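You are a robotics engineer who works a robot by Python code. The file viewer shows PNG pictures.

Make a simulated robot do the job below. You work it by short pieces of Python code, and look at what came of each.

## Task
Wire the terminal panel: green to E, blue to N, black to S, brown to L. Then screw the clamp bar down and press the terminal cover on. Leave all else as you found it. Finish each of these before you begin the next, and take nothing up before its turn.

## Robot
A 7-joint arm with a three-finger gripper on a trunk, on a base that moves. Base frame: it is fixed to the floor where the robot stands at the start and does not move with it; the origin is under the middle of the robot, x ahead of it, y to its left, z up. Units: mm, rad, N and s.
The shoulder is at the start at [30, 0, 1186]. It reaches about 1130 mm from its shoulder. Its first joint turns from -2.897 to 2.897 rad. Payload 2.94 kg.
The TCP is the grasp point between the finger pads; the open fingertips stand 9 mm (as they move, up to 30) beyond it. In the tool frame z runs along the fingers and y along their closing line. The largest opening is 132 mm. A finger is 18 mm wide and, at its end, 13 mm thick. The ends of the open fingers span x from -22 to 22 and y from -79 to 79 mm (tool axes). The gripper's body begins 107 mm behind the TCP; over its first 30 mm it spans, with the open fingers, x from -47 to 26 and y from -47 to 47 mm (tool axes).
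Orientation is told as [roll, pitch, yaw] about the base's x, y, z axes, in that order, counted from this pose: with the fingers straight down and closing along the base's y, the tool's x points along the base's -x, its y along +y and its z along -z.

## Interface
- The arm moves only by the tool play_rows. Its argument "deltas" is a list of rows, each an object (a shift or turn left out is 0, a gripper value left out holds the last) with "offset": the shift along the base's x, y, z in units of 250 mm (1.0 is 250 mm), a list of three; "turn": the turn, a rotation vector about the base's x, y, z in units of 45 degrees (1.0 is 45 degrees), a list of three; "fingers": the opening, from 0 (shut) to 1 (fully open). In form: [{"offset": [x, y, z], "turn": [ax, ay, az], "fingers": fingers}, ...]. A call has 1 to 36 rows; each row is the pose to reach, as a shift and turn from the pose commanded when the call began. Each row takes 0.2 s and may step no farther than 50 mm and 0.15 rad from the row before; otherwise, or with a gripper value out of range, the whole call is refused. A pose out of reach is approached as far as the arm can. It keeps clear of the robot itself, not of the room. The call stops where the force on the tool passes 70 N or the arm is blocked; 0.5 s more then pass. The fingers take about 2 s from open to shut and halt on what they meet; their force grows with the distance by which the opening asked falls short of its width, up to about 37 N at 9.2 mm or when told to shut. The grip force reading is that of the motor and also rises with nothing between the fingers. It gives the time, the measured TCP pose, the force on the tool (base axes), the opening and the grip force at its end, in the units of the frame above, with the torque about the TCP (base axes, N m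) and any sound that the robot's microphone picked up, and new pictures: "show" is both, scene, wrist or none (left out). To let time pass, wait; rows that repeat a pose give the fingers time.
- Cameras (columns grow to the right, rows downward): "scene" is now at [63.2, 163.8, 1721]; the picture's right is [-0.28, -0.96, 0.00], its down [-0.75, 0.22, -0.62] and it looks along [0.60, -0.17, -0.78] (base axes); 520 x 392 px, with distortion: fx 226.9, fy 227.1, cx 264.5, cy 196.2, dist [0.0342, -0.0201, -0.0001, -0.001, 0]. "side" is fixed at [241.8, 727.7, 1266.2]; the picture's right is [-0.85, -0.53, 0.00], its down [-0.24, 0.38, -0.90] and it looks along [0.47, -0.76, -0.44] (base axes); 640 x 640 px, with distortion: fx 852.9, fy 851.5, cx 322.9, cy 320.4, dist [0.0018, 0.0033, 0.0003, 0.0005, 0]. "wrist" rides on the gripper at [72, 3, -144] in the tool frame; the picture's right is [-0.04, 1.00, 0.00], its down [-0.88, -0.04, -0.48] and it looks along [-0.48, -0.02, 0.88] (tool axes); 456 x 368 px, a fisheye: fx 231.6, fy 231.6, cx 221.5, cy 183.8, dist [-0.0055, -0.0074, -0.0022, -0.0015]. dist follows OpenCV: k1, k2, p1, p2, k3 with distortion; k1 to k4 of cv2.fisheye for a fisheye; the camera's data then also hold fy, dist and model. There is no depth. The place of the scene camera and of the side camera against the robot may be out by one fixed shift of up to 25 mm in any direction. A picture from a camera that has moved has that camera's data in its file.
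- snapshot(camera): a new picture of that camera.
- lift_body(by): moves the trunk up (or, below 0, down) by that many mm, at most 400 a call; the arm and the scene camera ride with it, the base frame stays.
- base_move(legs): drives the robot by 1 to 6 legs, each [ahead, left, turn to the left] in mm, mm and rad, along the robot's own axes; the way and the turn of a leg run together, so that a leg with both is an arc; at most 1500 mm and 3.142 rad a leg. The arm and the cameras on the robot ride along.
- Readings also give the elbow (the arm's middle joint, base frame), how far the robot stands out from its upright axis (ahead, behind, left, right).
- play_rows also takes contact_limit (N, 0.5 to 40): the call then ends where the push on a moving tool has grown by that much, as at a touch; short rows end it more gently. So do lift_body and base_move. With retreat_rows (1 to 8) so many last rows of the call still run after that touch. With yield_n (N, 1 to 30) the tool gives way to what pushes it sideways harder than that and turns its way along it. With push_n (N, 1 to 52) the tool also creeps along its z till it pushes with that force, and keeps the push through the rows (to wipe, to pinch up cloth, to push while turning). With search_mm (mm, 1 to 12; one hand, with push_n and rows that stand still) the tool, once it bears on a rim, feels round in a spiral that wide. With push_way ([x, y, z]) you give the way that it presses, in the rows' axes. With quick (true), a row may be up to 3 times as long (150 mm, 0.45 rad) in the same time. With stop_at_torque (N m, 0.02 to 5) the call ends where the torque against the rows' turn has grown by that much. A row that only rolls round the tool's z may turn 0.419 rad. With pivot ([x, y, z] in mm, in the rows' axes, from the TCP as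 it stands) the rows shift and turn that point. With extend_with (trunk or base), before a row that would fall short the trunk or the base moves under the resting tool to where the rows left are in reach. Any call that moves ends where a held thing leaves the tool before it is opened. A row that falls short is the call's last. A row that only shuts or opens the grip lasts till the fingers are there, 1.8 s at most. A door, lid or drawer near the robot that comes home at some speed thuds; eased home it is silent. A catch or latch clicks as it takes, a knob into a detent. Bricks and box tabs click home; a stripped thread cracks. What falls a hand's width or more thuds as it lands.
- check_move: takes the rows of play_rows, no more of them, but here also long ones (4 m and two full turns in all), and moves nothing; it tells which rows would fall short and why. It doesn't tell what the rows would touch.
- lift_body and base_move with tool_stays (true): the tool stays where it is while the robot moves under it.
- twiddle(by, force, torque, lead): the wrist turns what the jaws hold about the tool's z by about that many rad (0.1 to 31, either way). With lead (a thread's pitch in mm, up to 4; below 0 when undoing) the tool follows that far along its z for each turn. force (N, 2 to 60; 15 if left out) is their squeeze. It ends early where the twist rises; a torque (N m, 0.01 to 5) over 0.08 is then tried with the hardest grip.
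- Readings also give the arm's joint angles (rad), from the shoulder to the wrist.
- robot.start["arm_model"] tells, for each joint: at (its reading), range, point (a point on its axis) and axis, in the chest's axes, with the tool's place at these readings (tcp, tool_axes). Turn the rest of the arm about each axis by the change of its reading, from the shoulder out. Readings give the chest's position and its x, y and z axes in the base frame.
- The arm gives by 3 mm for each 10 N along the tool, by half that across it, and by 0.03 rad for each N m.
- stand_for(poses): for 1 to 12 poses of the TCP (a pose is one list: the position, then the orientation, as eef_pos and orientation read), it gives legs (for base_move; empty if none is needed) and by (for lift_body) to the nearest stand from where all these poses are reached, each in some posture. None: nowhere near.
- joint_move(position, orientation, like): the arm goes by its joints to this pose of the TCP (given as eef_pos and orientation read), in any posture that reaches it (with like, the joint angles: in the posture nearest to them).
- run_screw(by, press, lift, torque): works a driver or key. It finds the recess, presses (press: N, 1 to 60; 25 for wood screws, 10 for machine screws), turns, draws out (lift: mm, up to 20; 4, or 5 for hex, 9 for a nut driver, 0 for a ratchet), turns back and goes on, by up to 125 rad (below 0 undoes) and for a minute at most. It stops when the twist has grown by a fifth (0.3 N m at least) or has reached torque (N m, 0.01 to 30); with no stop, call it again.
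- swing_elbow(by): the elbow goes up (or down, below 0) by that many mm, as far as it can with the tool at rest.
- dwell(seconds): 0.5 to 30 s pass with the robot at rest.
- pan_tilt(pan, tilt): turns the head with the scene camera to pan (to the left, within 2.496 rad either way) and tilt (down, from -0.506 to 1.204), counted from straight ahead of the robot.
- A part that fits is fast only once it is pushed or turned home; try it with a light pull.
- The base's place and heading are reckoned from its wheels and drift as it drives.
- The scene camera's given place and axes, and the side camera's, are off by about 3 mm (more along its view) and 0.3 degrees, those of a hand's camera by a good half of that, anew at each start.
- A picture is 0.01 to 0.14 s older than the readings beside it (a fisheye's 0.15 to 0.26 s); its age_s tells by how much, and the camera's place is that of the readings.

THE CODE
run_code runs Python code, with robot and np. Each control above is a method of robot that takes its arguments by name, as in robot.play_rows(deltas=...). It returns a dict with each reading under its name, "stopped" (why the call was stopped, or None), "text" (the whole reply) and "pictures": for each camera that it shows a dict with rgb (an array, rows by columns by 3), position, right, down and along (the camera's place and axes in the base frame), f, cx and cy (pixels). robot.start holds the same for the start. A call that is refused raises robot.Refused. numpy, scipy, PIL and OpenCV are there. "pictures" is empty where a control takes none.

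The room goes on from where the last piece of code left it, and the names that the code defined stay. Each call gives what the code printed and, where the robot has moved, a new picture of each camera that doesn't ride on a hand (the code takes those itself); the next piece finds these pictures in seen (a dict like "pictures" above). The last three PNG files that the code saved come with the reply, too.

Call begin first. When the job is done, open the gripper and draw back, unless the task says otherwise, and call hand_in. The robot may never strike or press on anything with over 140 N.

Request:
begin()

```text
The code runs in /workdir/runs/start0.
time_s: 0.0
eef_pos: [408.6, -210.1, 972.1]
orientation: [0.001, 0.002, 0.001]
force: [0.5, -0.1, 0.2]
torque: [0.04, -0.02, -0.01]
grip_width: 132.3
gripper_force: 0.0
joint angles: [0.506, -0.024, 0.682, 1.89, 0.002, 0.592, -0.508]
elbow: [172.7, -78.1, 1560.7]
trunk travel left (down, up): [-250.0, 290.0]
robot x, y, heading: [-0.4, 3.5, 0.001]
stands out: [475.0, 270.0, 273.0, 297.0]
chest position: [2.5, -0.7, 1186.7]
chest axes: [[1.0, 0.0, -0.0031], [0.0, 1.0, 0.0005], [0.0031, -0.0005, 1.0]]
head pan, tilt: [-0.279, 0.895]
at 0 s; pictures: scene, side
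```

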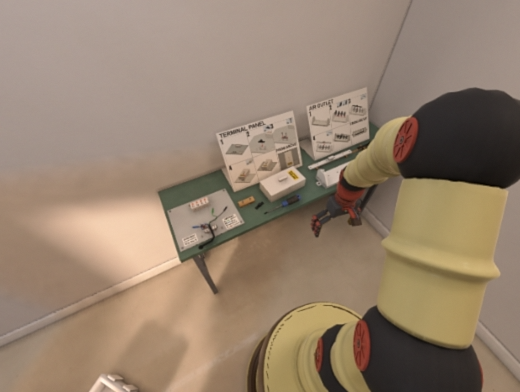

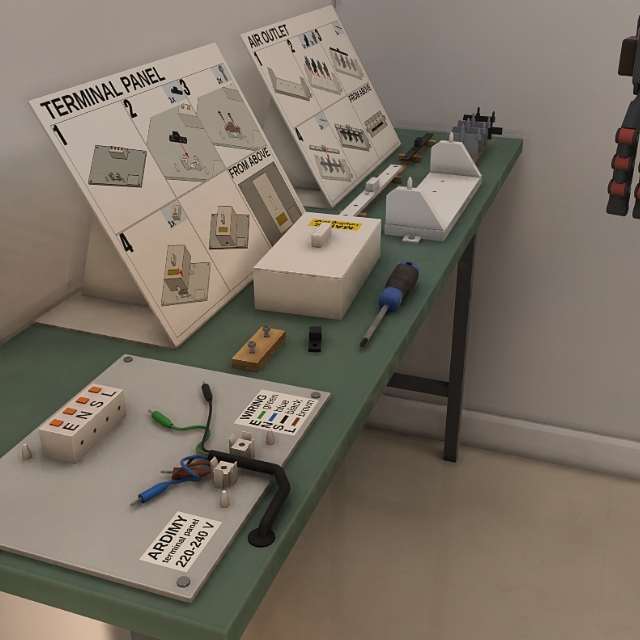

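```python
from PIL import Image
import cv2, json
s=robot.start
for k,v in s.items():
    if k!='pictures': print(k, v)
for k,p in s['pictures'].items():
    print(k,{a:(b if a!='rgb' else b.shape) for a,b in p.items()})
im=Image.fromarray(s['pictures']['side']['rgb'])
im.crop((0,330,360,640)).resize((1440,1240),Image.LANCZOS).save('a.png')
im.crop((20,30,320,350)).resize((1200,1280),Image.LANCZOS).save('b.png')
im=Image.fromarray(s['pictures']['scene']['rgb'])
im.crop((140,70,400,300)).resize((1300,1150),Image.LANCZOS).save('c.png')
```

```text
stopped None
text time_s: 0.0
eef_pos: [408.6, -210.1, 972.1]
orientation: [0.001, 0.002, 0.001]
force: [0.5, -0.1, 0.2]
torque: [0.04, -0.02, -0.01]
grip_width: 132.3
gripper_force: 0.0
joint angles: [0.506, -0.024, 0.682, 1.89, 0.002, 0.592, -0.508]
elbow: [172.7, -78.1, 1560.7]
trunk travel left (down, up): [-250.0, 290.0]
robot x, y, heading: [-0.4, 3.5, 0.001]
stands out: [475.0, 270.0, 273.0, 297.0]
chest position: [2.5, -0.7, 1186.7]
chest axes: [[1.0, 0.0, -0.0031], [0.0, 1.0, 0.0005], [0.0031, -0.0005, 1.0]]
head pan, tilt: [-0.279, 0.895]
time_s 0.0
eef_pos [408.6, -210.1, 972.1]
orientation [0.001, 0.002, 0.001]
force [0.5, -0.1, 0.2]
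torque [0.04, -0.02, -0.01]
grip_width 132.3
gripper_force 0.0
joint angles [0.506, -0.024, 0.682, 1.89, 0.002, 0.592, -0.508]
elbow [172.7, -78.1, 1560.7]
trunk travel left (down, up) [-250.0, 290.0]
robot x, y, heading [-0.4, 3.5, 0.001]
stands out [475.0, 270.0, 273.0, 297.0]
chest position [2.5, -0.7, 1186.7]
chest axes [[1.0, 0.0, -0.0031], [0.0, 1.0, 0.0005], [0.0031, -0.0005, 1.0]]
head pan, tilt [-0.279, 0.895]
arm_model {'at': [0.50632, -0.02391, 0.6826, 1.88967, 0.00175, 0.59132, -0.50789], 'range': [[-2.86234, 2.86234], [-1.46608, 2.05949], [-0.45379, 1.65806], [0.03491, 2.56563], [-2.86234, 2.86234], [-2.00713, 2.00713], [-3.00197, 3.00197]], 'point': [[26.8, 0.5, -176.8], [26.3, 0.6, 1.2], [20.9, 3.3, 224.7], [168.8, -78.9, 376.6], [263.8, -131.5, 290.6], [401.8, -207.7, 58.3], [402.2, -207.8, -11.7]], 'axis': [[0.0031, -0.0005, -1.0], [0.485, 0.8745, 0.0011], [0.485, 0.8745, 0.0011], [0.485, 0.8745, 0.0011], [0.4915, -0.2716, -0.8275], [0.4863, 0.8738, 0.002], [0.0053, -0.0006, -1.0]], 'slides': [False, False, False, False, False, False, False], 'tcp': [403.2, -207.9, -209.7], 'tool_axes': [[-1.0, 0.0, -0.0053], [0.0, 1.0, -0.0006], [0.0053, -0.0006, -1.0]]}
scene {'position': array([  63.2,  163.8, 1721. ]), 'right': array([-2.764e-01, -9.611e-01,  4.000e-04]), 'down': array([-0.7521,  0.216 , -0.6226]), 'along': array([ 0.5983, -0.1723, -0.7825]), 'f': 226.9, 'cx': 264.5, 'cy': 196.2, 'fy': 227.1, 'dist': array([ 0.0342, -0.0201, -0.0001, -0.001 ,  0.    ]), 'model': 'radial', 'age_s': 0.048, 'rgb': (392, 520, 3)}
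wrist {'position': array([ 337.6, -206.6, 1114.5]), 'right': array([4.380e-02, 9.991e-01, 3.000e-04]), 'down': array([ 0.88  , -0.0387,  0.4735]), 'along': array([ 0.4731, -0.0205, -0.8808]), 'f': 231.6, 'cx': 221.5, 'cy': 183.8, 'fy': 231.6, 'dist': array([-0.0055, -0.0074, -0.0022, -0.0015]), 'model': 'fisheye', 'age_s': 0.211, 'rgb': (368, 456, 3)}
side {'position': array([ 241.8,  727.7, 1266.2]), 'right': array([-0.848 , -0.5299,  0.    ]), 'down': array([-0.2354,  0.3767, -0.8959]), 'along': array([ 0.4748, -0.7598, -0.4442]), 'f': 852.9, 'cx': 322.9, 'cy': 320.4, 'fy': 851.5, 'dist': array([0.0018, 0.0033, 0.0003, 0.0005, 0.    ]), 'model': 'radial', 'age_s': 0.056, 'rgb': (640, 640, 3)}
at 0 s; pictures: a.png, b.png, c.png
```

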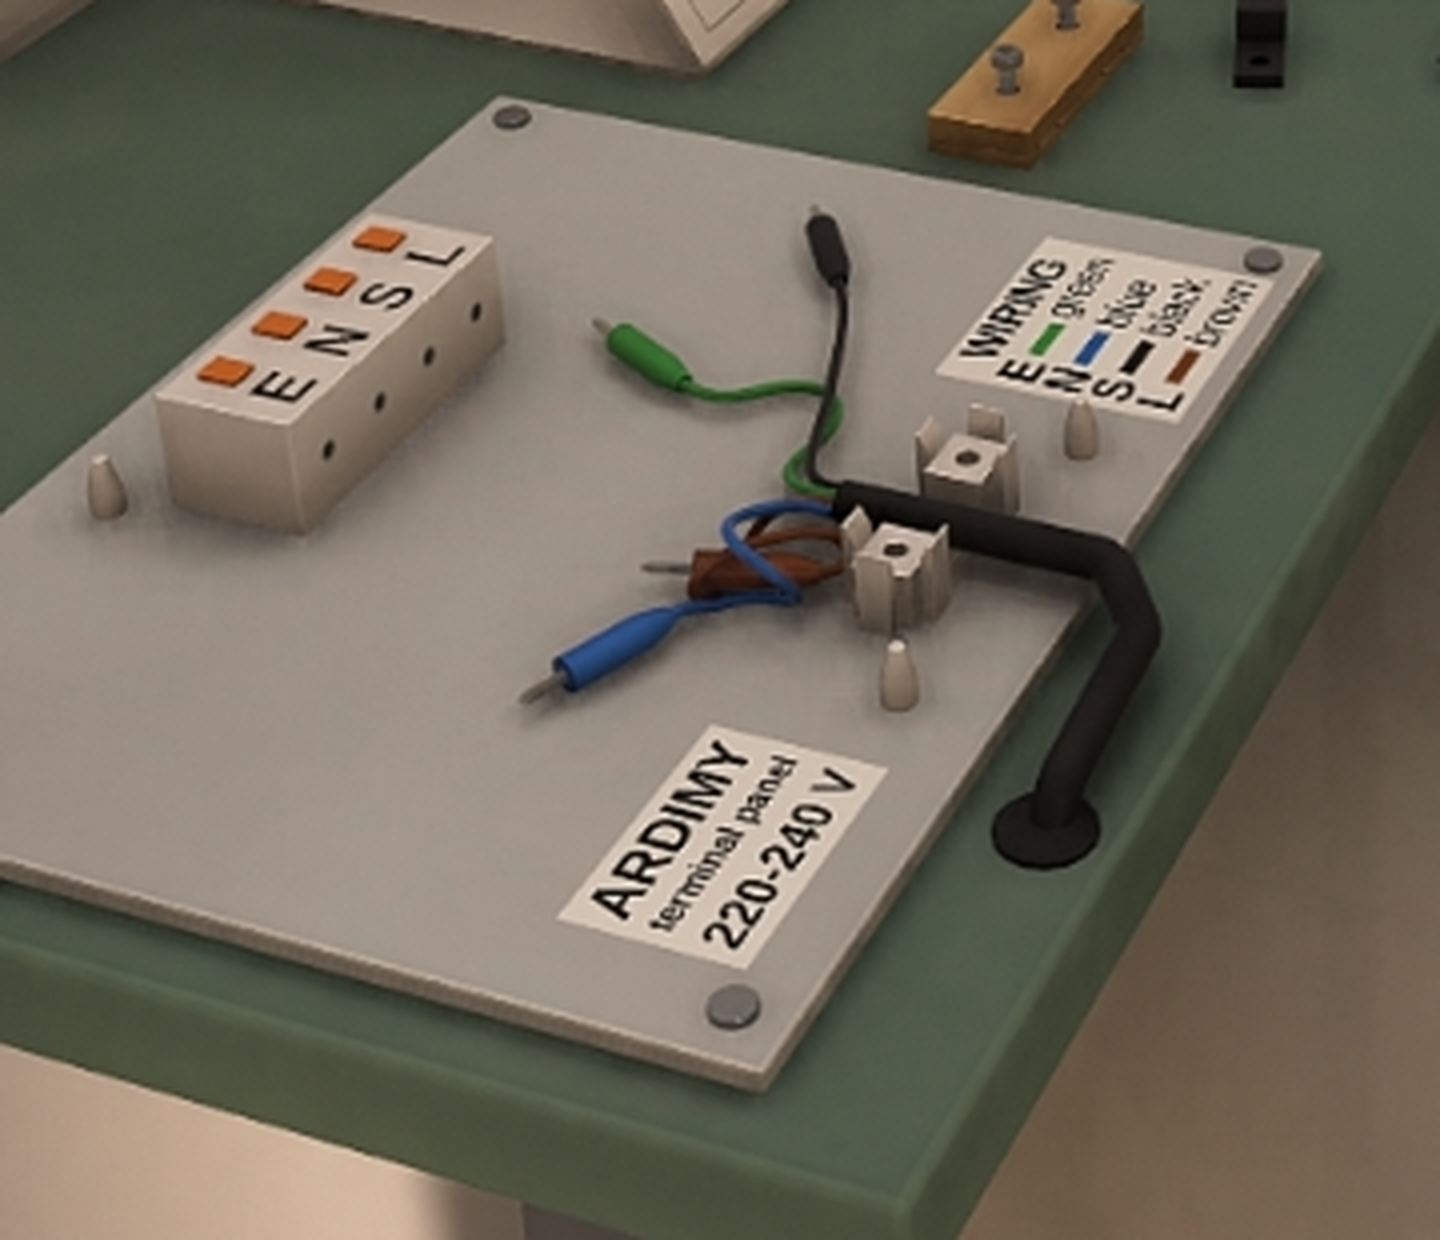

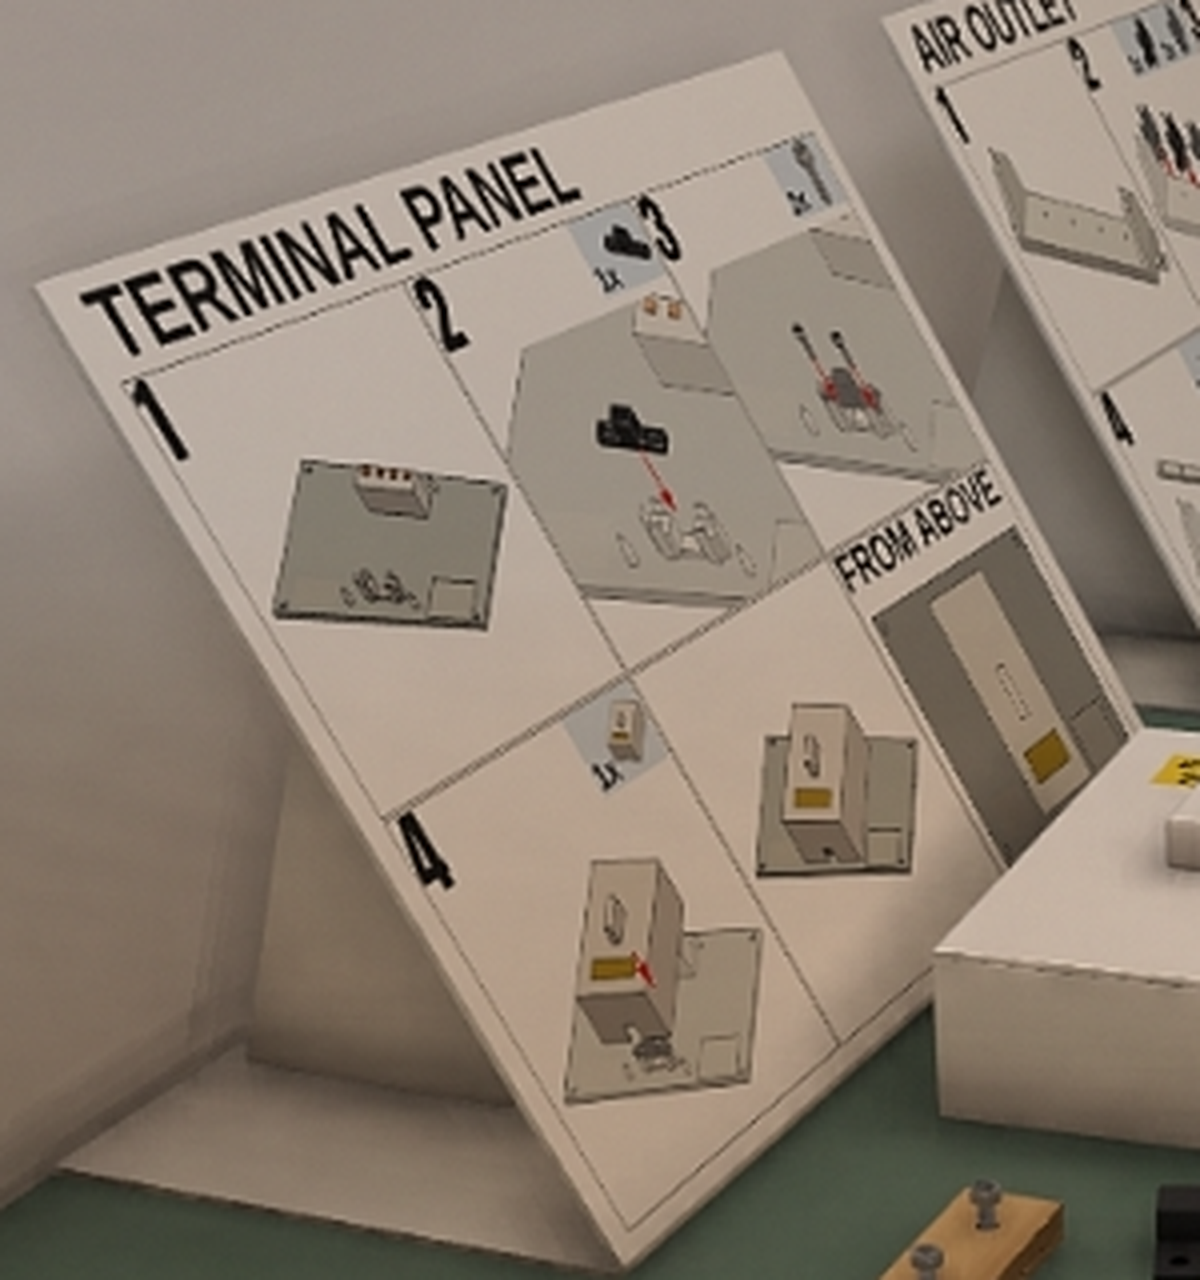

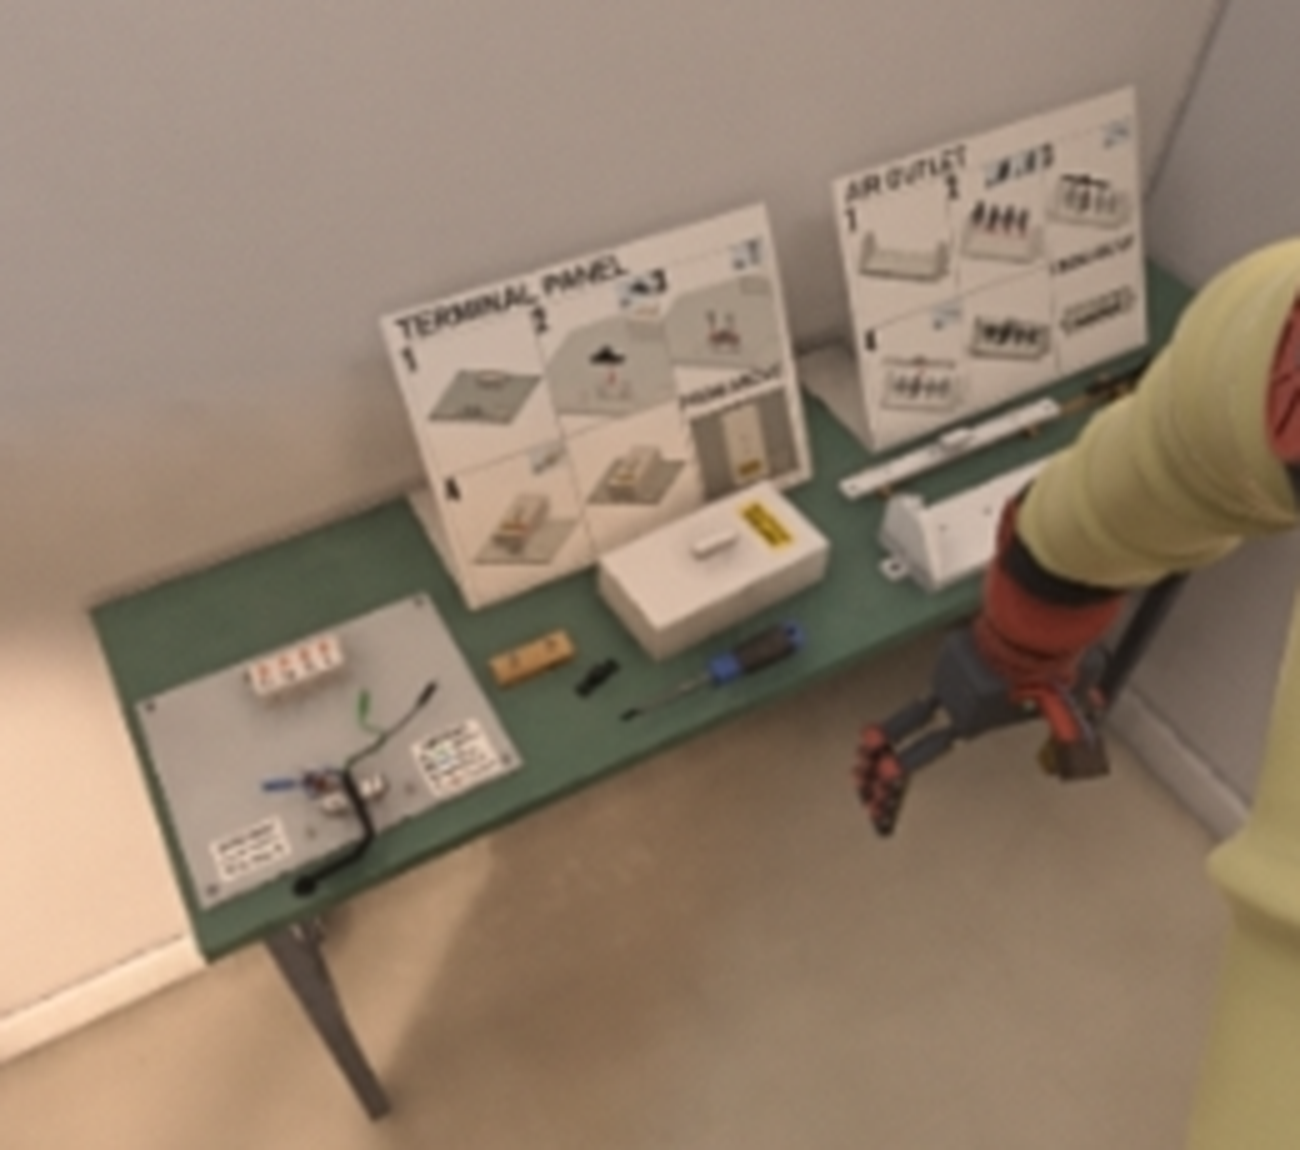

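```python
import time
lib='''
import numpy as np, cv2
from PIL import Image, ImageDraw
from scipy.spatial.transform import Rotation as Rot
def Kof(p): return np.array([[p['f'],0,p['cx']],[0,p.get('fy',p['f']),p['cy']],[0,0,1.]])
def Rof(p):
    M=np.array([p['right'],p['down'],p['along']],float).T
    u,s,vt=np.linalg.svd(M); return u@vt
def ray(p,uv):
    pt=np.array([[uv]],float)
    if p['model']=='fisheye': n=cv2.fisheye.undistortPoints(pt,Kof(p),np.array(p['dist'],float))[0,0]
    else: n=cv2.undistortPoints(pt,Kof(p),np.array(p['dist'],float))[0,0]
    d=Rof(p)@np.array([n[0],n[1],1.]); return np.array(p['position'],float),d/np.linalg.norm(d)
def proj(p,X):
    X=np.atleast_2d(np.array(X,float)); c=(X-np.array(p['position']))@Rof(p)
    if p['model']=='fisheye':
        r=np.hypot(c[:,0],c[:,1]); th=np.arctan2(r,c[:,2]); k=p['dist']
        td=th*(1+k[0]*th**2+k[1]*th**4+k[2]*th**6+k[3]*th**8)
        s=td/np.maximum(r,1e-9)
        uv=np.c_[p['f']*s*c[:,0]+p['cx'],p['fy']*s*c[:,1]+p['cy']]
    else: uv=cv2.projectPoints(c.reshape(-1,1,3),np.zeros(3),np.zeros(3),Kof(p),np.array(p['dist'],float))[0].reshape(-1,2)
    return uv if len(uv)>1 else uv[0]
def onz(p,uv,z):
    o,d=ray(p,uv); return o+d*(z-o[2])/d[2]
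def tri(obs):
    A=np.zeros((3,3));b=np.zeros(3)
    for p,uv in obs:
        o,d=ray(p,uv);M=np.eye(3)-np.outer(d,d);A+=M;b+=M@o
    X=np.linalg.solve(A,b)
    return X,[np.round(proj(p,X)-np.array(uv),1) for p,uv in obs]
def crop(p,box,k,name=None,grid=0,marks=None,gain=1.0,gamma=1.0):
    a=p['rgb'] if isinstance(p,dict) else p
    if gain!=1.0 or gamma!=1.0: a=np.clip(255*((a/255.)*gain)**gamma,0,255).astype(np.uint8)
    box=[int(round(b)) for b in box]
    im=Image.fromarray(a).crop(box).resize((int((box[2]-box[0])*k),int((box[3]-box[1])*k)),Image.BICUBIC)
    d=ImageDraw.Draw(im)
    if grid:
        for u in range(-(-box[0]//grid)*grid,box[2],grid):
            x=(u+.5-box[0])*k; d.line([(x,0),(x,8)],fill=(255,255,0)); d.text((x+2,8),str(u),fill=(255,255,0))
            for v in range(-(-box[1]//grid)*grid,box[3],grid):
                y=(v+.5-box[1])*k; d.ellipse([x-1,y-1,x+1,y+1],fill=(255,255,0))
        for v in range(-(-box[1]//grid)*grid,box[3],grid):
            y=(v+.5-box[1])*k; d.line([(0,y),(8,y)],fill=(255,255,0)); d.text((10,y-5),str(v),fill=(255,255,0))
    if marks is not None:
        for m in np.atleast_2d(marks):
            x=(m[0]+.5-box[0])*k;y=(m[1]+.5-box[1])*k
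            d.line([(x-5,y),(x+5,y)],fill=(255,0,255));d.line([(x,y-5),(x,y+5)],fill=(255,0,255))
    if name: im.save(name)
    return im
R0=np.diag([-1.,1,-1])
def o2R(o): return Rot.from_euler('xyz',o).as_matrix()@R0
def R2o(R): return Rot.from_matrix(R@R0.T).as_euler('xyz')
'''
open('lib.py','w').write(lib); exec(lib)
np.set_printoptions(precision=2,suppress=True,linewidth=150)
S0=robot.start['pictures']
sc=lambda x,y:(140+x/5-.5,70+y/5-.5)
sd=lambda x,y:(x/4-.5,330+y/4-.5)
for n,a,b in [('scr NL',sc(212,890),sd(733,1005)),('scr NR',sc(507,760),sd(1262,258)),('scr FR',sc(420,602),sd(511,117)),('grommet',sc(305,886),sd(1046,830)),('tablecorner',sc(208,958),sd(905,1195))]:
    print(n,tri([(S0['scene'],a),(S0['side'],b)]))
Image.fromarray(S0['wrist']['rgb']).resize((912,736)).save('a.png')
```

```text
scr NL (array([578.85, 381.83, 821.03]), [array([0.1, 0.2]), array([-0.8, -0.6])])
scr NR (array([635.9 , 112.61, 822.19]), [array([0. , 0.1]), array([-0.4, -0.3])])
scr FR (array([847.46, 157.66, 822.07]), [array([0.1, 0.2]), array([-0.9, -0.7])])
grommet (array([563.67, 306.61, 814.22]), [array([0.1, 0.3]), array([-1.2, -0.9])])
tablecorner (array([528.51, 392.38, 808.15]), [array([-0.2, -0.7]), array([3.3, 2.6])])
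at 0 s; pictures: a.png
```

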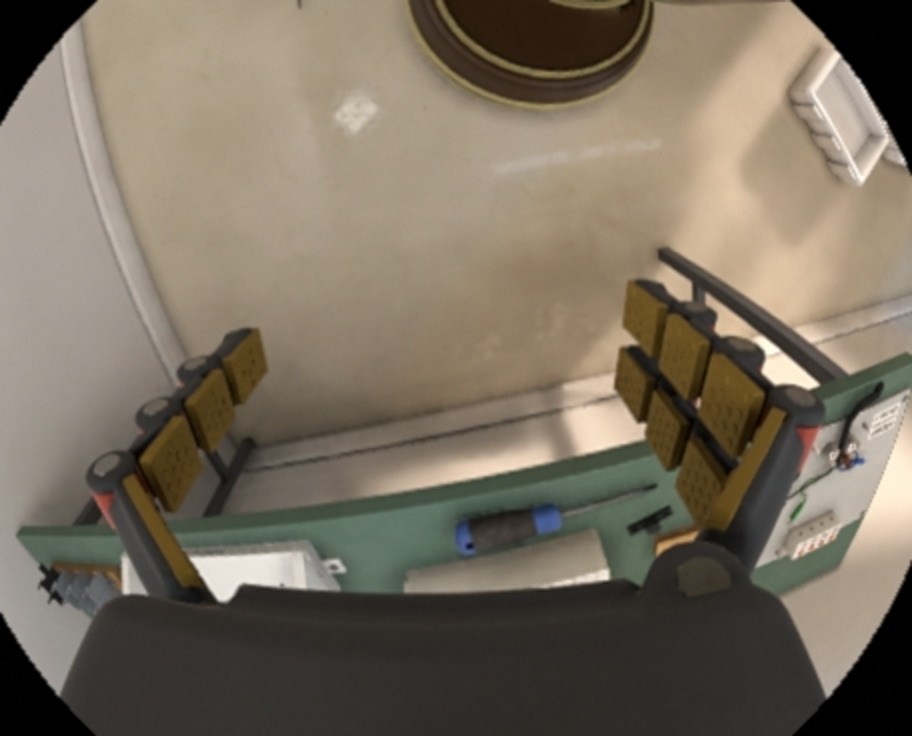

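```python
lib2='''
import pickle
LAST={}
def upd(r):
    LAST.clear(); LAST.update({k:v for k,v in r.items() if k!='pictures'}); return r
def brief(r,tag=''):
    ex=[l for l in r['text'].split('\\n') if not l.startswith(('time_s','eef_pos','orientation','force','torque','grip_width','gripper_force','joint angles','elbow','trunk travel','robot x','stands out','chest','head pan'))]
    print(tag,'t',r['time_s'],'pos',r['eef_pos'],'ori',r['orientation'],'F',r['force'],'T',r['torque'],'w',r['grip_width'],'gf',r['gripper_force'],'stop',r['stopped'],ex)
'''
open('lib2.py','w').write(lib2); exec(lib2)
r=upd(robot.base_move(legs=[[130,150,0]])); print(r['text'])
r=robot.snapshot(camera='wrist'); print(r.keys()); print(r['text'])
```

```text
time_s: 5.3
eef_pos: [537.9, -66.7, 972.3]
orientation: [-0.001, 0.002, -0.006]
force: [1.0, 0.1, 0.5]
torque: [-0.01, -0.01, -0.02]
grip_width: 132.3
gripper_force: 0.0
joint angles: [0.506, -0.024, 0.682, 1.89, 0.002, 0.592, -0.508]
elbow: [304.0, 63.9, 1563.3]
trunk travel left (down, up): [-250.0, 290.0]
robot x, y, heading: [127.7, 146.3, -0.007]
stands out: [475.0, 295.0, 273.0, 298.0]
chest position: [133.5, 143.5, 1185.1]
chest axes: [[1.0, -0.0051, -0.003], [0.0051, 1.0, 0.0005], [0.003, -0.0006, 1.0]]
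head pan, tilt: [-0.279, 0.895]
dict_keys(['stopped', 'text', 'taken', 'pictures'])
taken
at 5 s; pictures: scene, side
```

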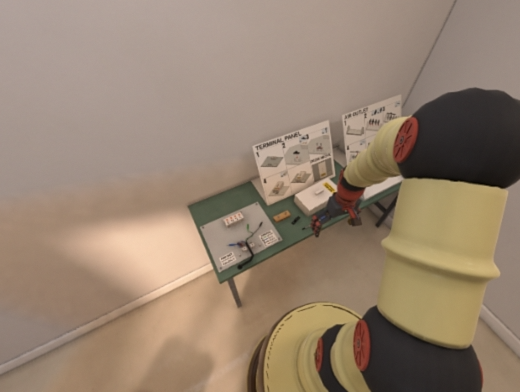

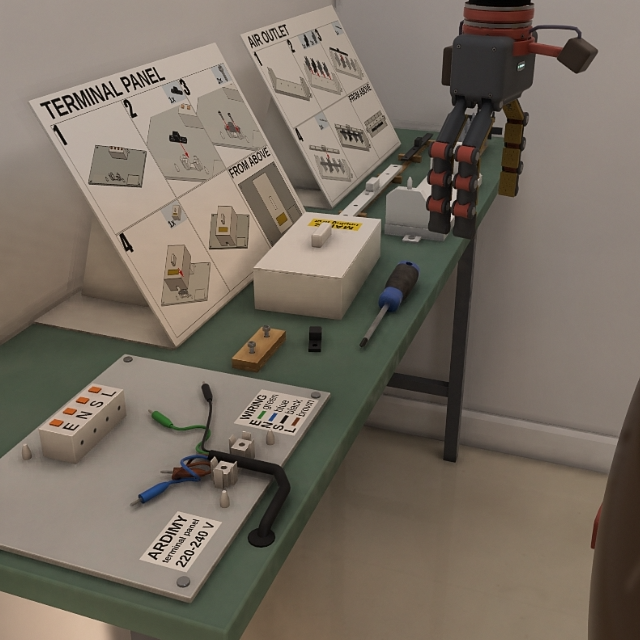

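```python
lib3='''
def cur(): return np.array(LAST['eef_pos'],float), o2R(LAST['orientation'])
def mkrows(dp,rv,step=30,astep=0.12,fingers=None,hold=0,ease=False):
    dp=np.array(dp,float);rv=np.array(rv,float)
    n=int(max(1,np.ceil(np.linalg.norm(dp)/step),np.ceil(np.linalg.norm(rv)/astep)))
    rows=[]
    for i in range(1,n+1):
        s=i/n
        row={'offset':(dp*s/250).tolist(),'turn':(rv*s/(np.pi/4)).tolist()}
        if fingers is not None: row['fingers']=float(fingers)
        rows.append(row)
    rows+= [dict(rows[-1]) for _ in range(hold)]
    return rows
def rel(dp=(0,0,0),rv=(0,0,0),step=30,astep=0.12,fingers=None,hold=0,quiet=False,**kw):
    dp=np.array(dp,float);rv=np.array(rv,float)
    n=int(max(1,np.ceil(np.linalg.norm(dp)/step),np.ceil(np.linalg.norm(rv)/astep)))
    parts=int(np.ceil(n/(35-hold)))
    for k in range(parts):
        r=upd(robot.play_rows(deltas=mkrows(dp/parts,rv/parts,step,astep,fingers,hold if k==parts-1 else 0),**kw))
        if r['stopped']: break
    if not quiet or r['stopped']: brief(r)
    return r
def goto(pos=None,R=None,step=30,astep=0.12,fingers=None,fine=0,quiet=False,**kw):
    p0,Rc=cur()
    pos=p0 if pos is None else np.array(pos,float); R=Rc if R is None else R
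    r=rel(pos-p0,Rot.from_matrix(R@Rc.T).as_rotvec(),step,astep,fingers,quiet=True,**kw)
    for i in range(fine):
        if r['stopped']: break
        p0,Rc=cur(); rv=Rot.from_matrix(R@Rc.T).as_rotvec()
        if np.linalg.norm(pos-p0)<0.3 and np.linalg.norm(rv)<0.003: break
        r=rel(pos-p0,rv,quiet=True,hold=1)
    if not quiet: brief(r)
    return r
def grip(w,n=1,quiet=False):
    r=upd(robot.play_rows(deltas=[{'fingers':float(np.clip(w/132.3,0,1))}]*n))
    if not quiet: brief(r)
    return r
def dwell(s=0.5,quiet=False):
    r=upd(robot.dwell(seconds=s))
    if not quiet: brief(r)
    return r
SH=[]
def snap(cam='wrist'):
    p=robot.snapshot(camera=cam)['pictures'][cam]; p=dict(p); p['tcp']=cur(); p['w']=LAST['grip_width']; p['id']=len(SH); p['cam']=cam; SH.append(p); return p
def Rz(a): return Rot.from_euler('z',a).as_matrix()
def Ry(a): return Rot.from_euler('y',a).as_matrix()
def Rx(a): return Rot.from_euler('x',a).as_matrix()
def down(yaw,pitch=0,roll=0): return o2R([roll,pitch,yaw])
def big(p,name,k=3,flip=False,**kw):
    im=crop(p,(0,0,p['rgb'].shape[1],p['rgb'].shape[0]),k,**kw)
    if flip: im=im.rotate(180)
    im.save(name)
'''
open('lib3.py','w').write(lib3); exec(lib3)
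goto([680,260,972],down(0.209),fine=1)
dwell(0.5,True)
w1=snap(); big(w1,'a.png',3)
print({k:v for k,v in w1.items() if k!='rgb'})
```

```text
t 13.1 pos [681.1, 260.7, 972.3] ori [-0.003, -0.005, 0.211] F [0.3, 0.4, -0.4] T [0.04, 0.02, 0.0] w 132.3 gf 0.0 stop None ["joints allow a turn about the tool's z of: [2.967, -2.967]"]
{'position': array([ 607.8,  248.8, 1114.9]), 'right': array([-0.17,  0.99, -0.01]), 'down': array([0.86, 0.15, 0.48]), 'along': array([ 0.47,  0.08, -0.88]), 'f': 231.6, 'cx': 221.5, 'cy': 183.8, 'fy': 231.6, 'dist': array([-0.01, -0.01, -0.  , -0.  ]), 'model': 'fisheye', 'age_s': 0.22, 'tcp': (array([681. , 260.7, 972.2]), array([[-0.98, -0.21,  0.01],
       [-0.21,  0.98, -0.  ],
       [-0.  , -0.  , -1.  ]])), 'w': 132.3, 'id': 0, 'cam': 'wrist'}
at 14 s; pictures: scene, side, a.png
```

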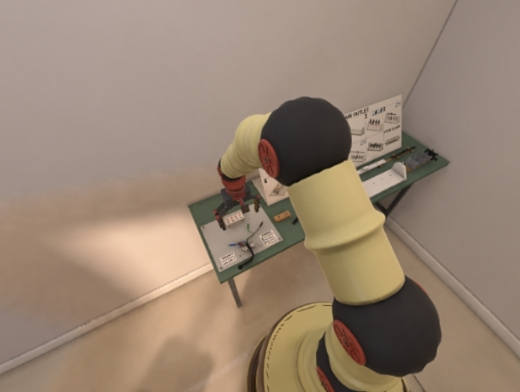

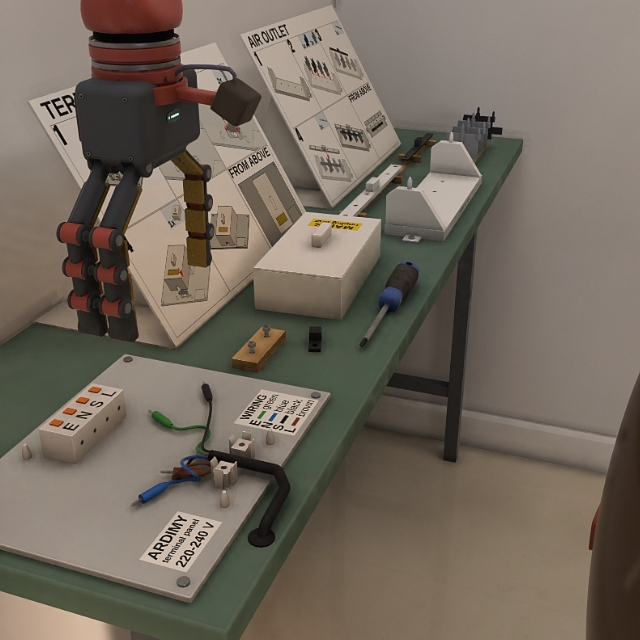

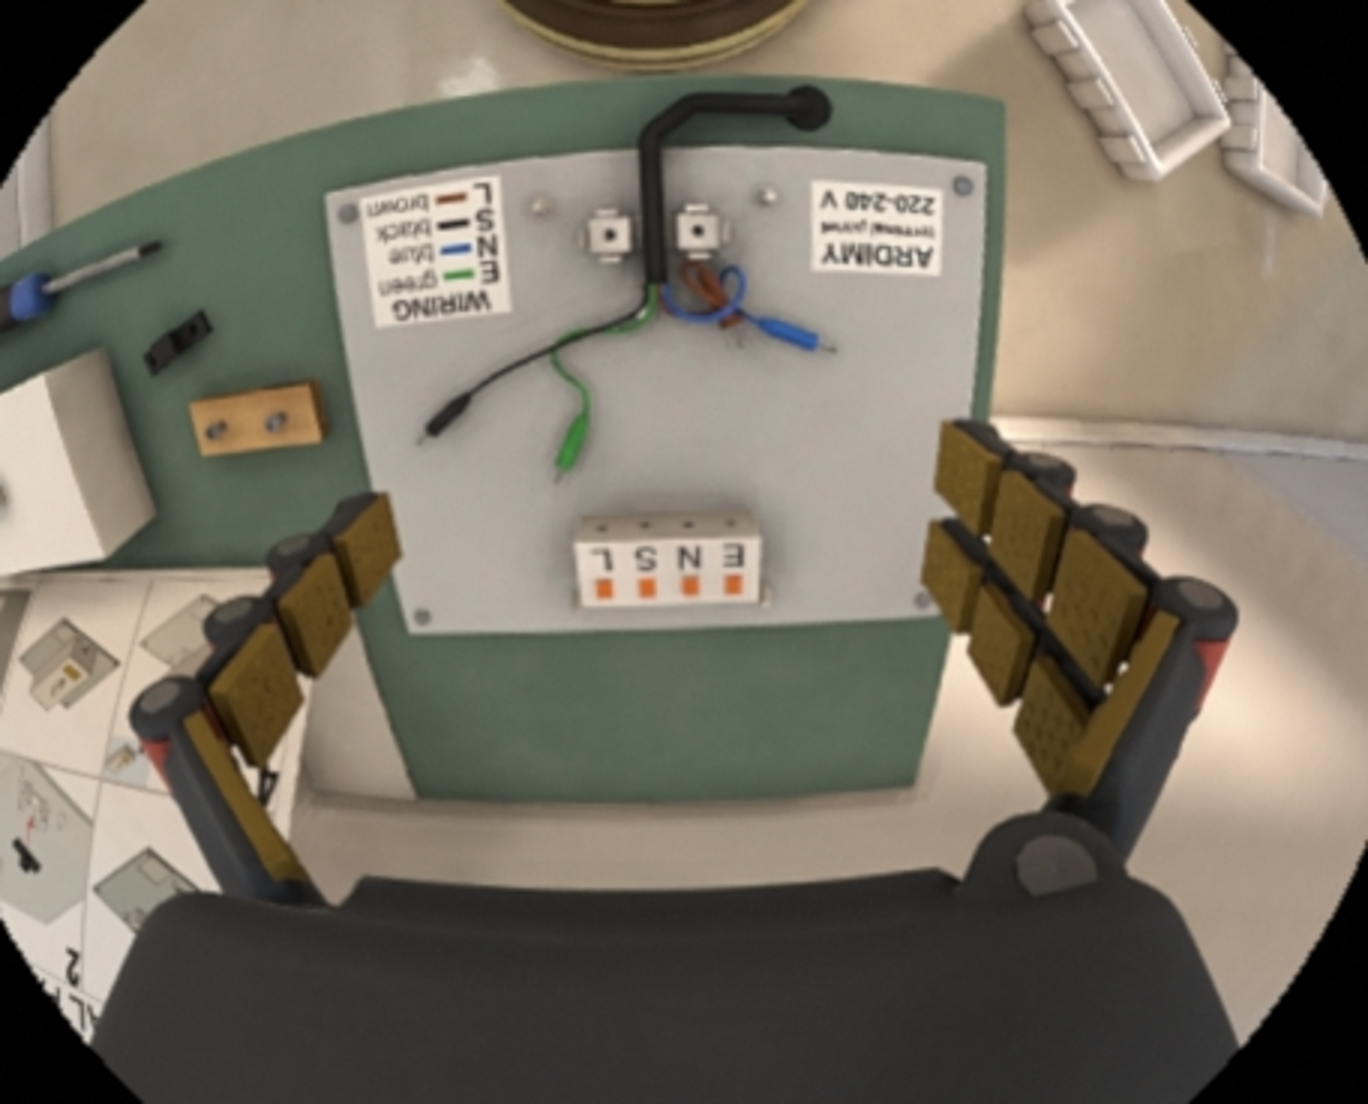

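```python
ims=[];ims2=[]
for w in [60,25,8,0]:
    grip(w,1)
    a=snap('side'); b=snap()
    ims.append(crop(a,(50,80,270,380),2.2)); ims2.append(crop(b,(130,110,330,310),3.2))
def hcat(ims,name=None):
    W=sum(i.width for i in ims);H=max(i.height for i in ims);o=Image.new('RGB',(W,H));x=0
    for i in ims:o.paste(i,(x,0));x+=i.width
    if name:o.save(name)
    return o
def vcat(ims,name=None):
    W=max(i.width for i in ims);H=sum(i.height for i in ims);o=Image.new('RGB',(W,H));y=0
    for i in ims:o.paste(i,(0,y));y+=i.height
    if name:o.save(name)
    return o
hcat(ims,'a.png'); vcat([hcat(ims2[:2]),hcat(ims2[2:])],'b.png')
```

```text
t 18.4 pos [681.0, 260.3, 971.9] ori [-0.001, -0.004, 0.211] F [0.2, 0.4, 0.1] T [-0.01, 0.0, 0.07] w 59.9 gf 0.1 stop None ['mean force: [0.14, 0.08, 0.12]', "joints allow a turn about the tool's z of: [2.967, -2.967]"]
 t 19.8 pos [680.9, 260.7, 972.2] ori [-0.001, -0.002, 0.212] F [0.1, -0.6, -0.4] T [-0.02, 0.01, -0.01] w 25.3 gf 0.0 stop None ['mean force: [0.1, 0.1, 0.07]', "joints allow a turn about the tool's z of: [2.967, -2.967]"]
 t 21.1 pos [680.4, 261.1, 969.8] ori [-0.001, -0.002, 0.212] F [0.1, 0.5, 0.5] T [-0.02, -0.01, -0.04] w 8.4 gf 0.1 stop None ['mean force: [0.27, 0.15, 0.04]', "joints allow a turn about the tool's z of: [2.967, -2.967]"]
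 t 22.3 pos [680.0, 260.7, 970.3] ori [-0.002, 0.0, 0.212] F [1.0, 0.4, -1.3] T [0.01, 0.01, 0.0] w 0.1 gf 27.3 stop None ['mean force: [-0.16, -0.4, 0.3]', "joints allow a turn about the tool's z of: [2.967, -2.967]"]
at 22 s; pictures: scene, side, a.png, b.png
```

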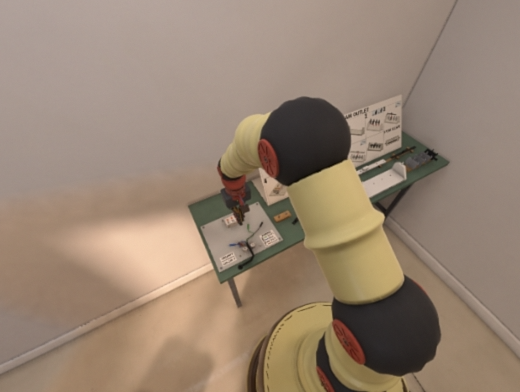

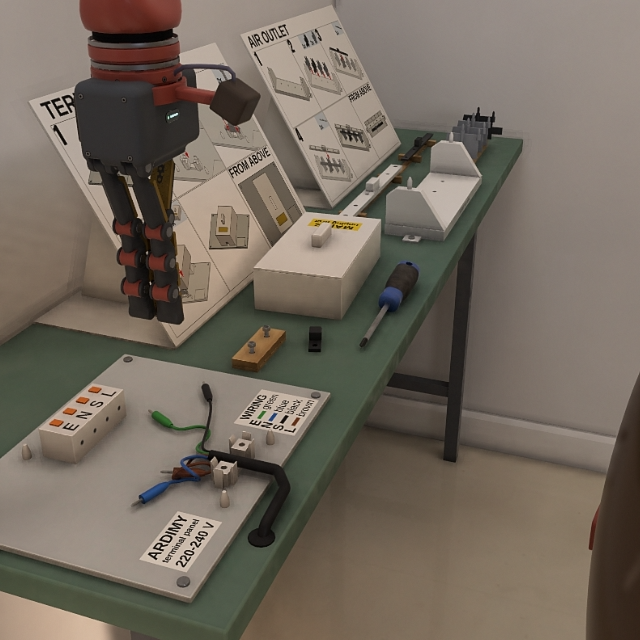

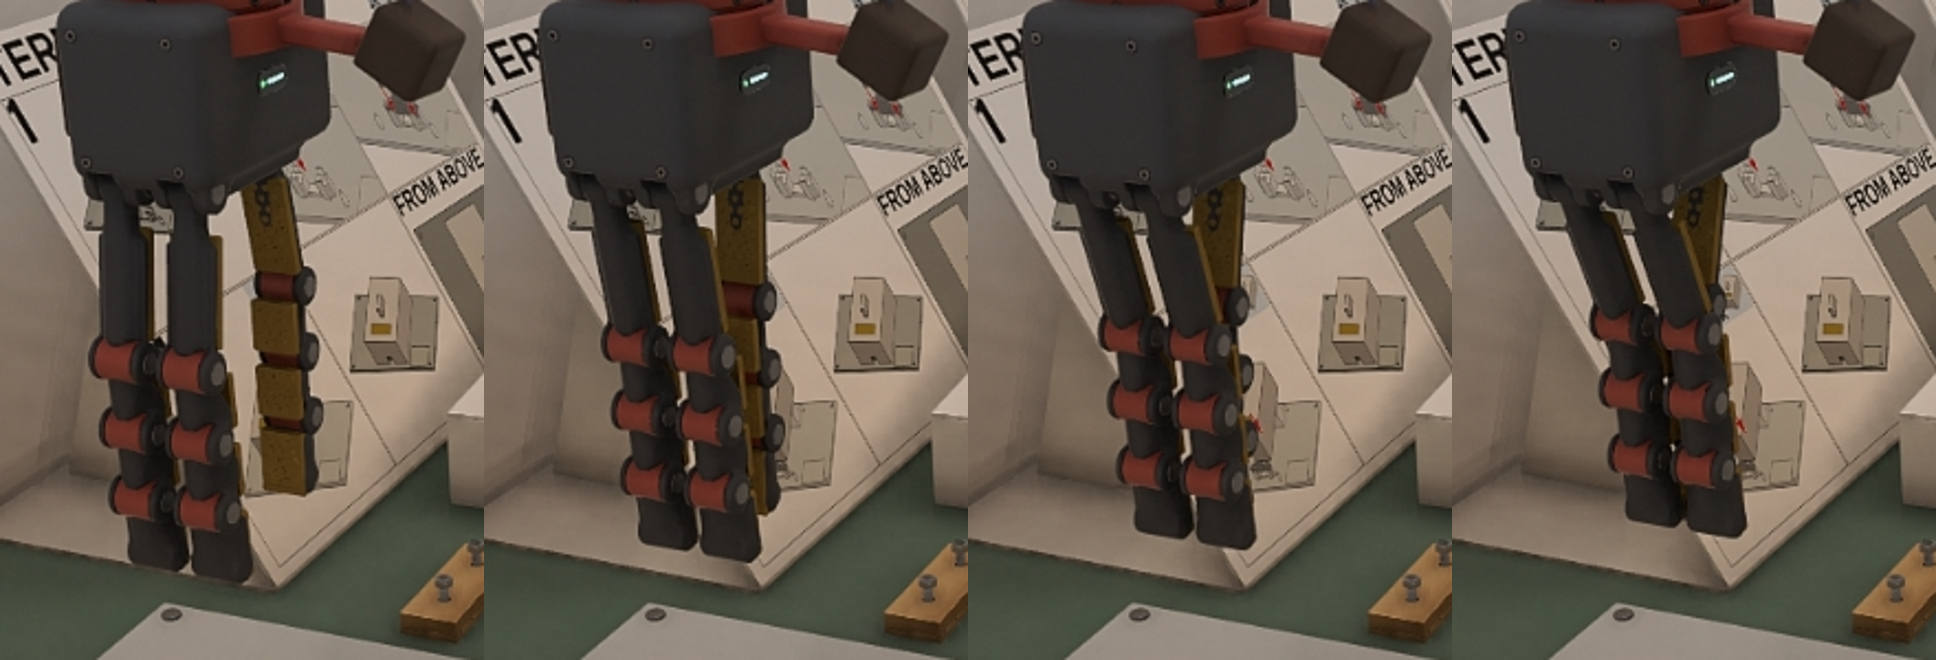

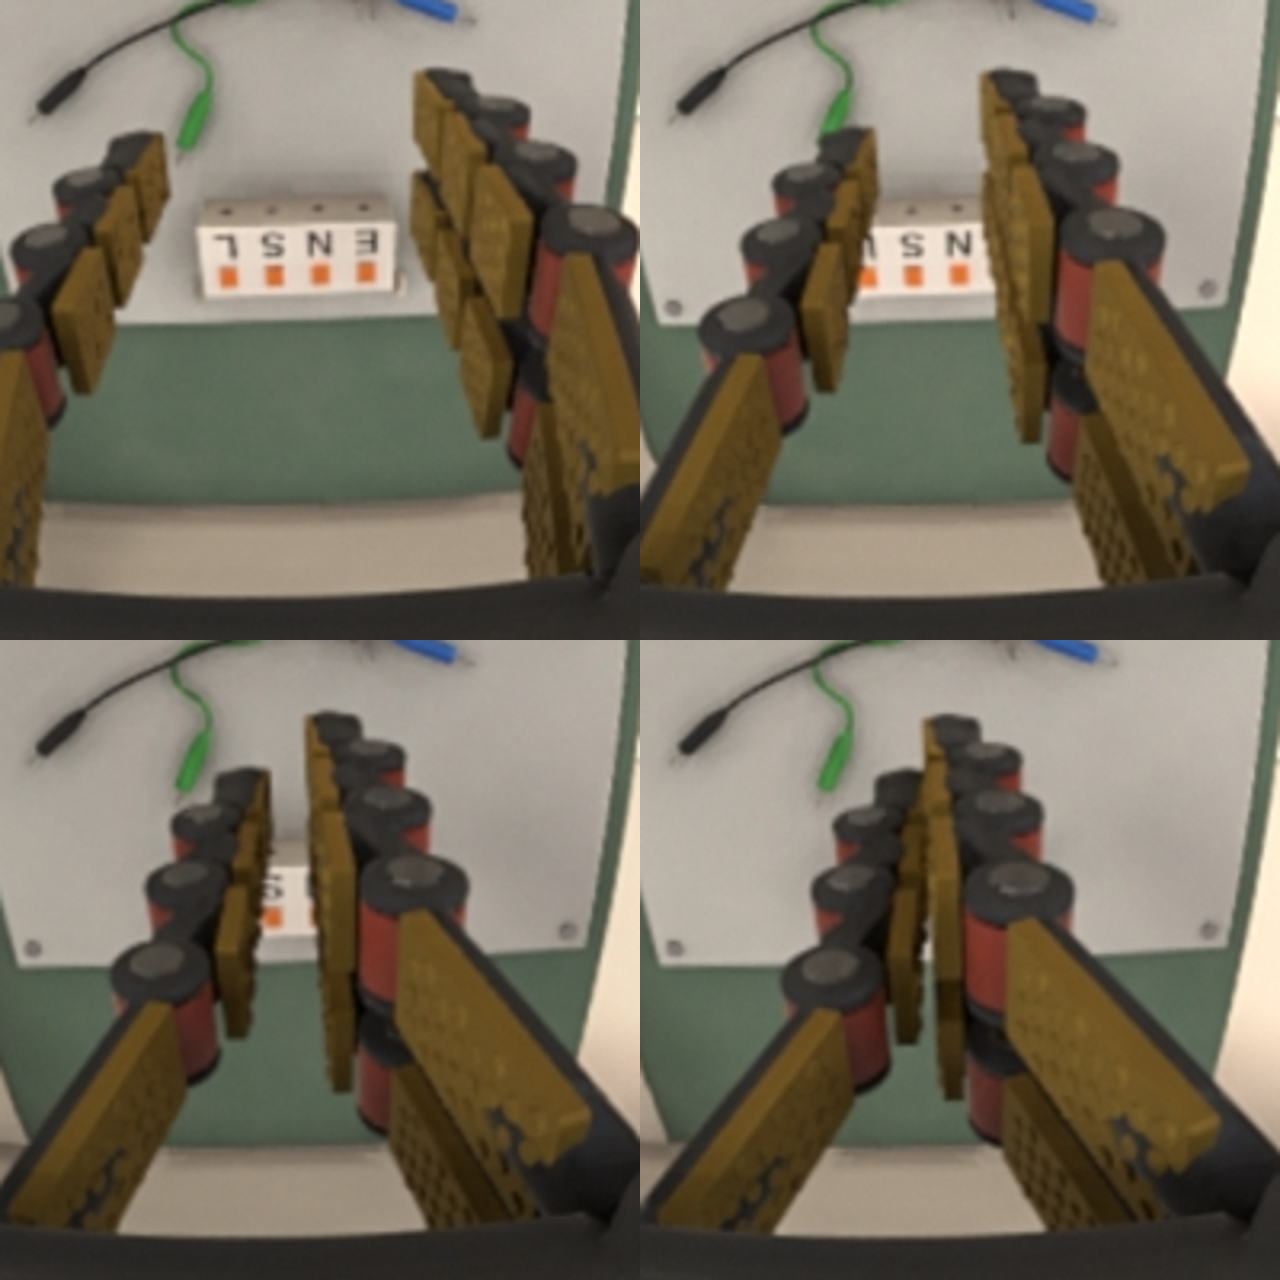

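```python
print('card BL',onz(S0['side'],(176,347),812),'card TL',tri([(S0['scene'],sc(380,318)),(S0['side'],(29,101))]))
grip(132.3,1,True)
V=[]
for pos,yaw,pitch in [([700,268,930],0.209,0),([745,280,885],0.209,0),([690,265,885],0.209,0),([715,300,900],0.9,0),([715,290,900],-0.5,0),([730,275,900],0.209,-0.4),([700,268,900],0.209,0.25)]:
    goto(pos,down(yaw,pitch),quiet=True); dwell(0.6,True)
    V.append(snap()); brief(LAST)
vcat([hcat([crop(v,(0,0,456,310),1.4) for v in V[i:i+3]]) for i in (0,3,6)],'a.png')
```

```text
card BL [831.95  95.99 812.  ] card TL (array([ 969.64,  136.3 , 1080.1 ]), [array([0.2, 0.3]), array([-1.3, -1.2])])
 t 29.1 pos [700.1, 268.0, 932.2] ori [0.001, -0.006, 0.212] F [-0.5, 0.1, -0.4] T [0.01, -0.02, 0.03] w 131.8 gf 0.1 stop None ['mean force: [0.24, 0.31, -0.11]']
 t 30.9 pos [746.2, 280.8, 884.0] ori [0.005, 0.002, 0.203] F [-0.1, 0.8, 0.3] T [0.0, 0.01, 0.04] w 131.8 gf 0.1 stop None ['mean force: [-0.18, 0.01, 0.15]']
 t 32.5 pos [690.5, 266.0, 883.1] ori [0.001, -0.001, 0.212] F [0.0, -0.1, 0.1] T [-0.01, 0.02, -0.01] w 131.8 gf 0.0 stop None ['mean force: [0.46, 0.06, 0.09]']
 t 34.9 pos [712.6, 299.3, 900.5] ori [-0.002, 0.006, 0.899] F [-0.5, -0.9, 0.5] T [0.01, 0.0, 0.0] w 131.8 gf 0.1 stop None ['mean force: [-0.03, 0.26, 0.19]']
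 t 38.4 pos [716.2, 289.6, 900.6] ori [-0.006, -0.005, -0.498] F [0.4, -0.3, 0.5] T [0.01, 0.01, 0.01] w 131.8 gf 0.0 stop None ['mean force: [0.25, -0.14, -0.26]']
 t 41.0 pos [730.4, 274.4, 901.7] ori [0.004, -0.401, 0.207] F [0.3, -0.5, -0.1] T [0.03, 0.03, -0.01] w 131.8 gf 0.1 stop None ['mean force: [-0.4, -0.14, 0.12]']
 t 43.9 pos [700.0, 270.1, 897.9] ori [0.006, 0.247, 0.213] F [-0.6, 0.0, 0.7] T [-0.02, -0.01, 0.01] w 131.8 gf 0.1 stop None ['mean force: [-0.06, 0.32, -0.21]']
at 44 s; pictures: scene, side, a.png
```

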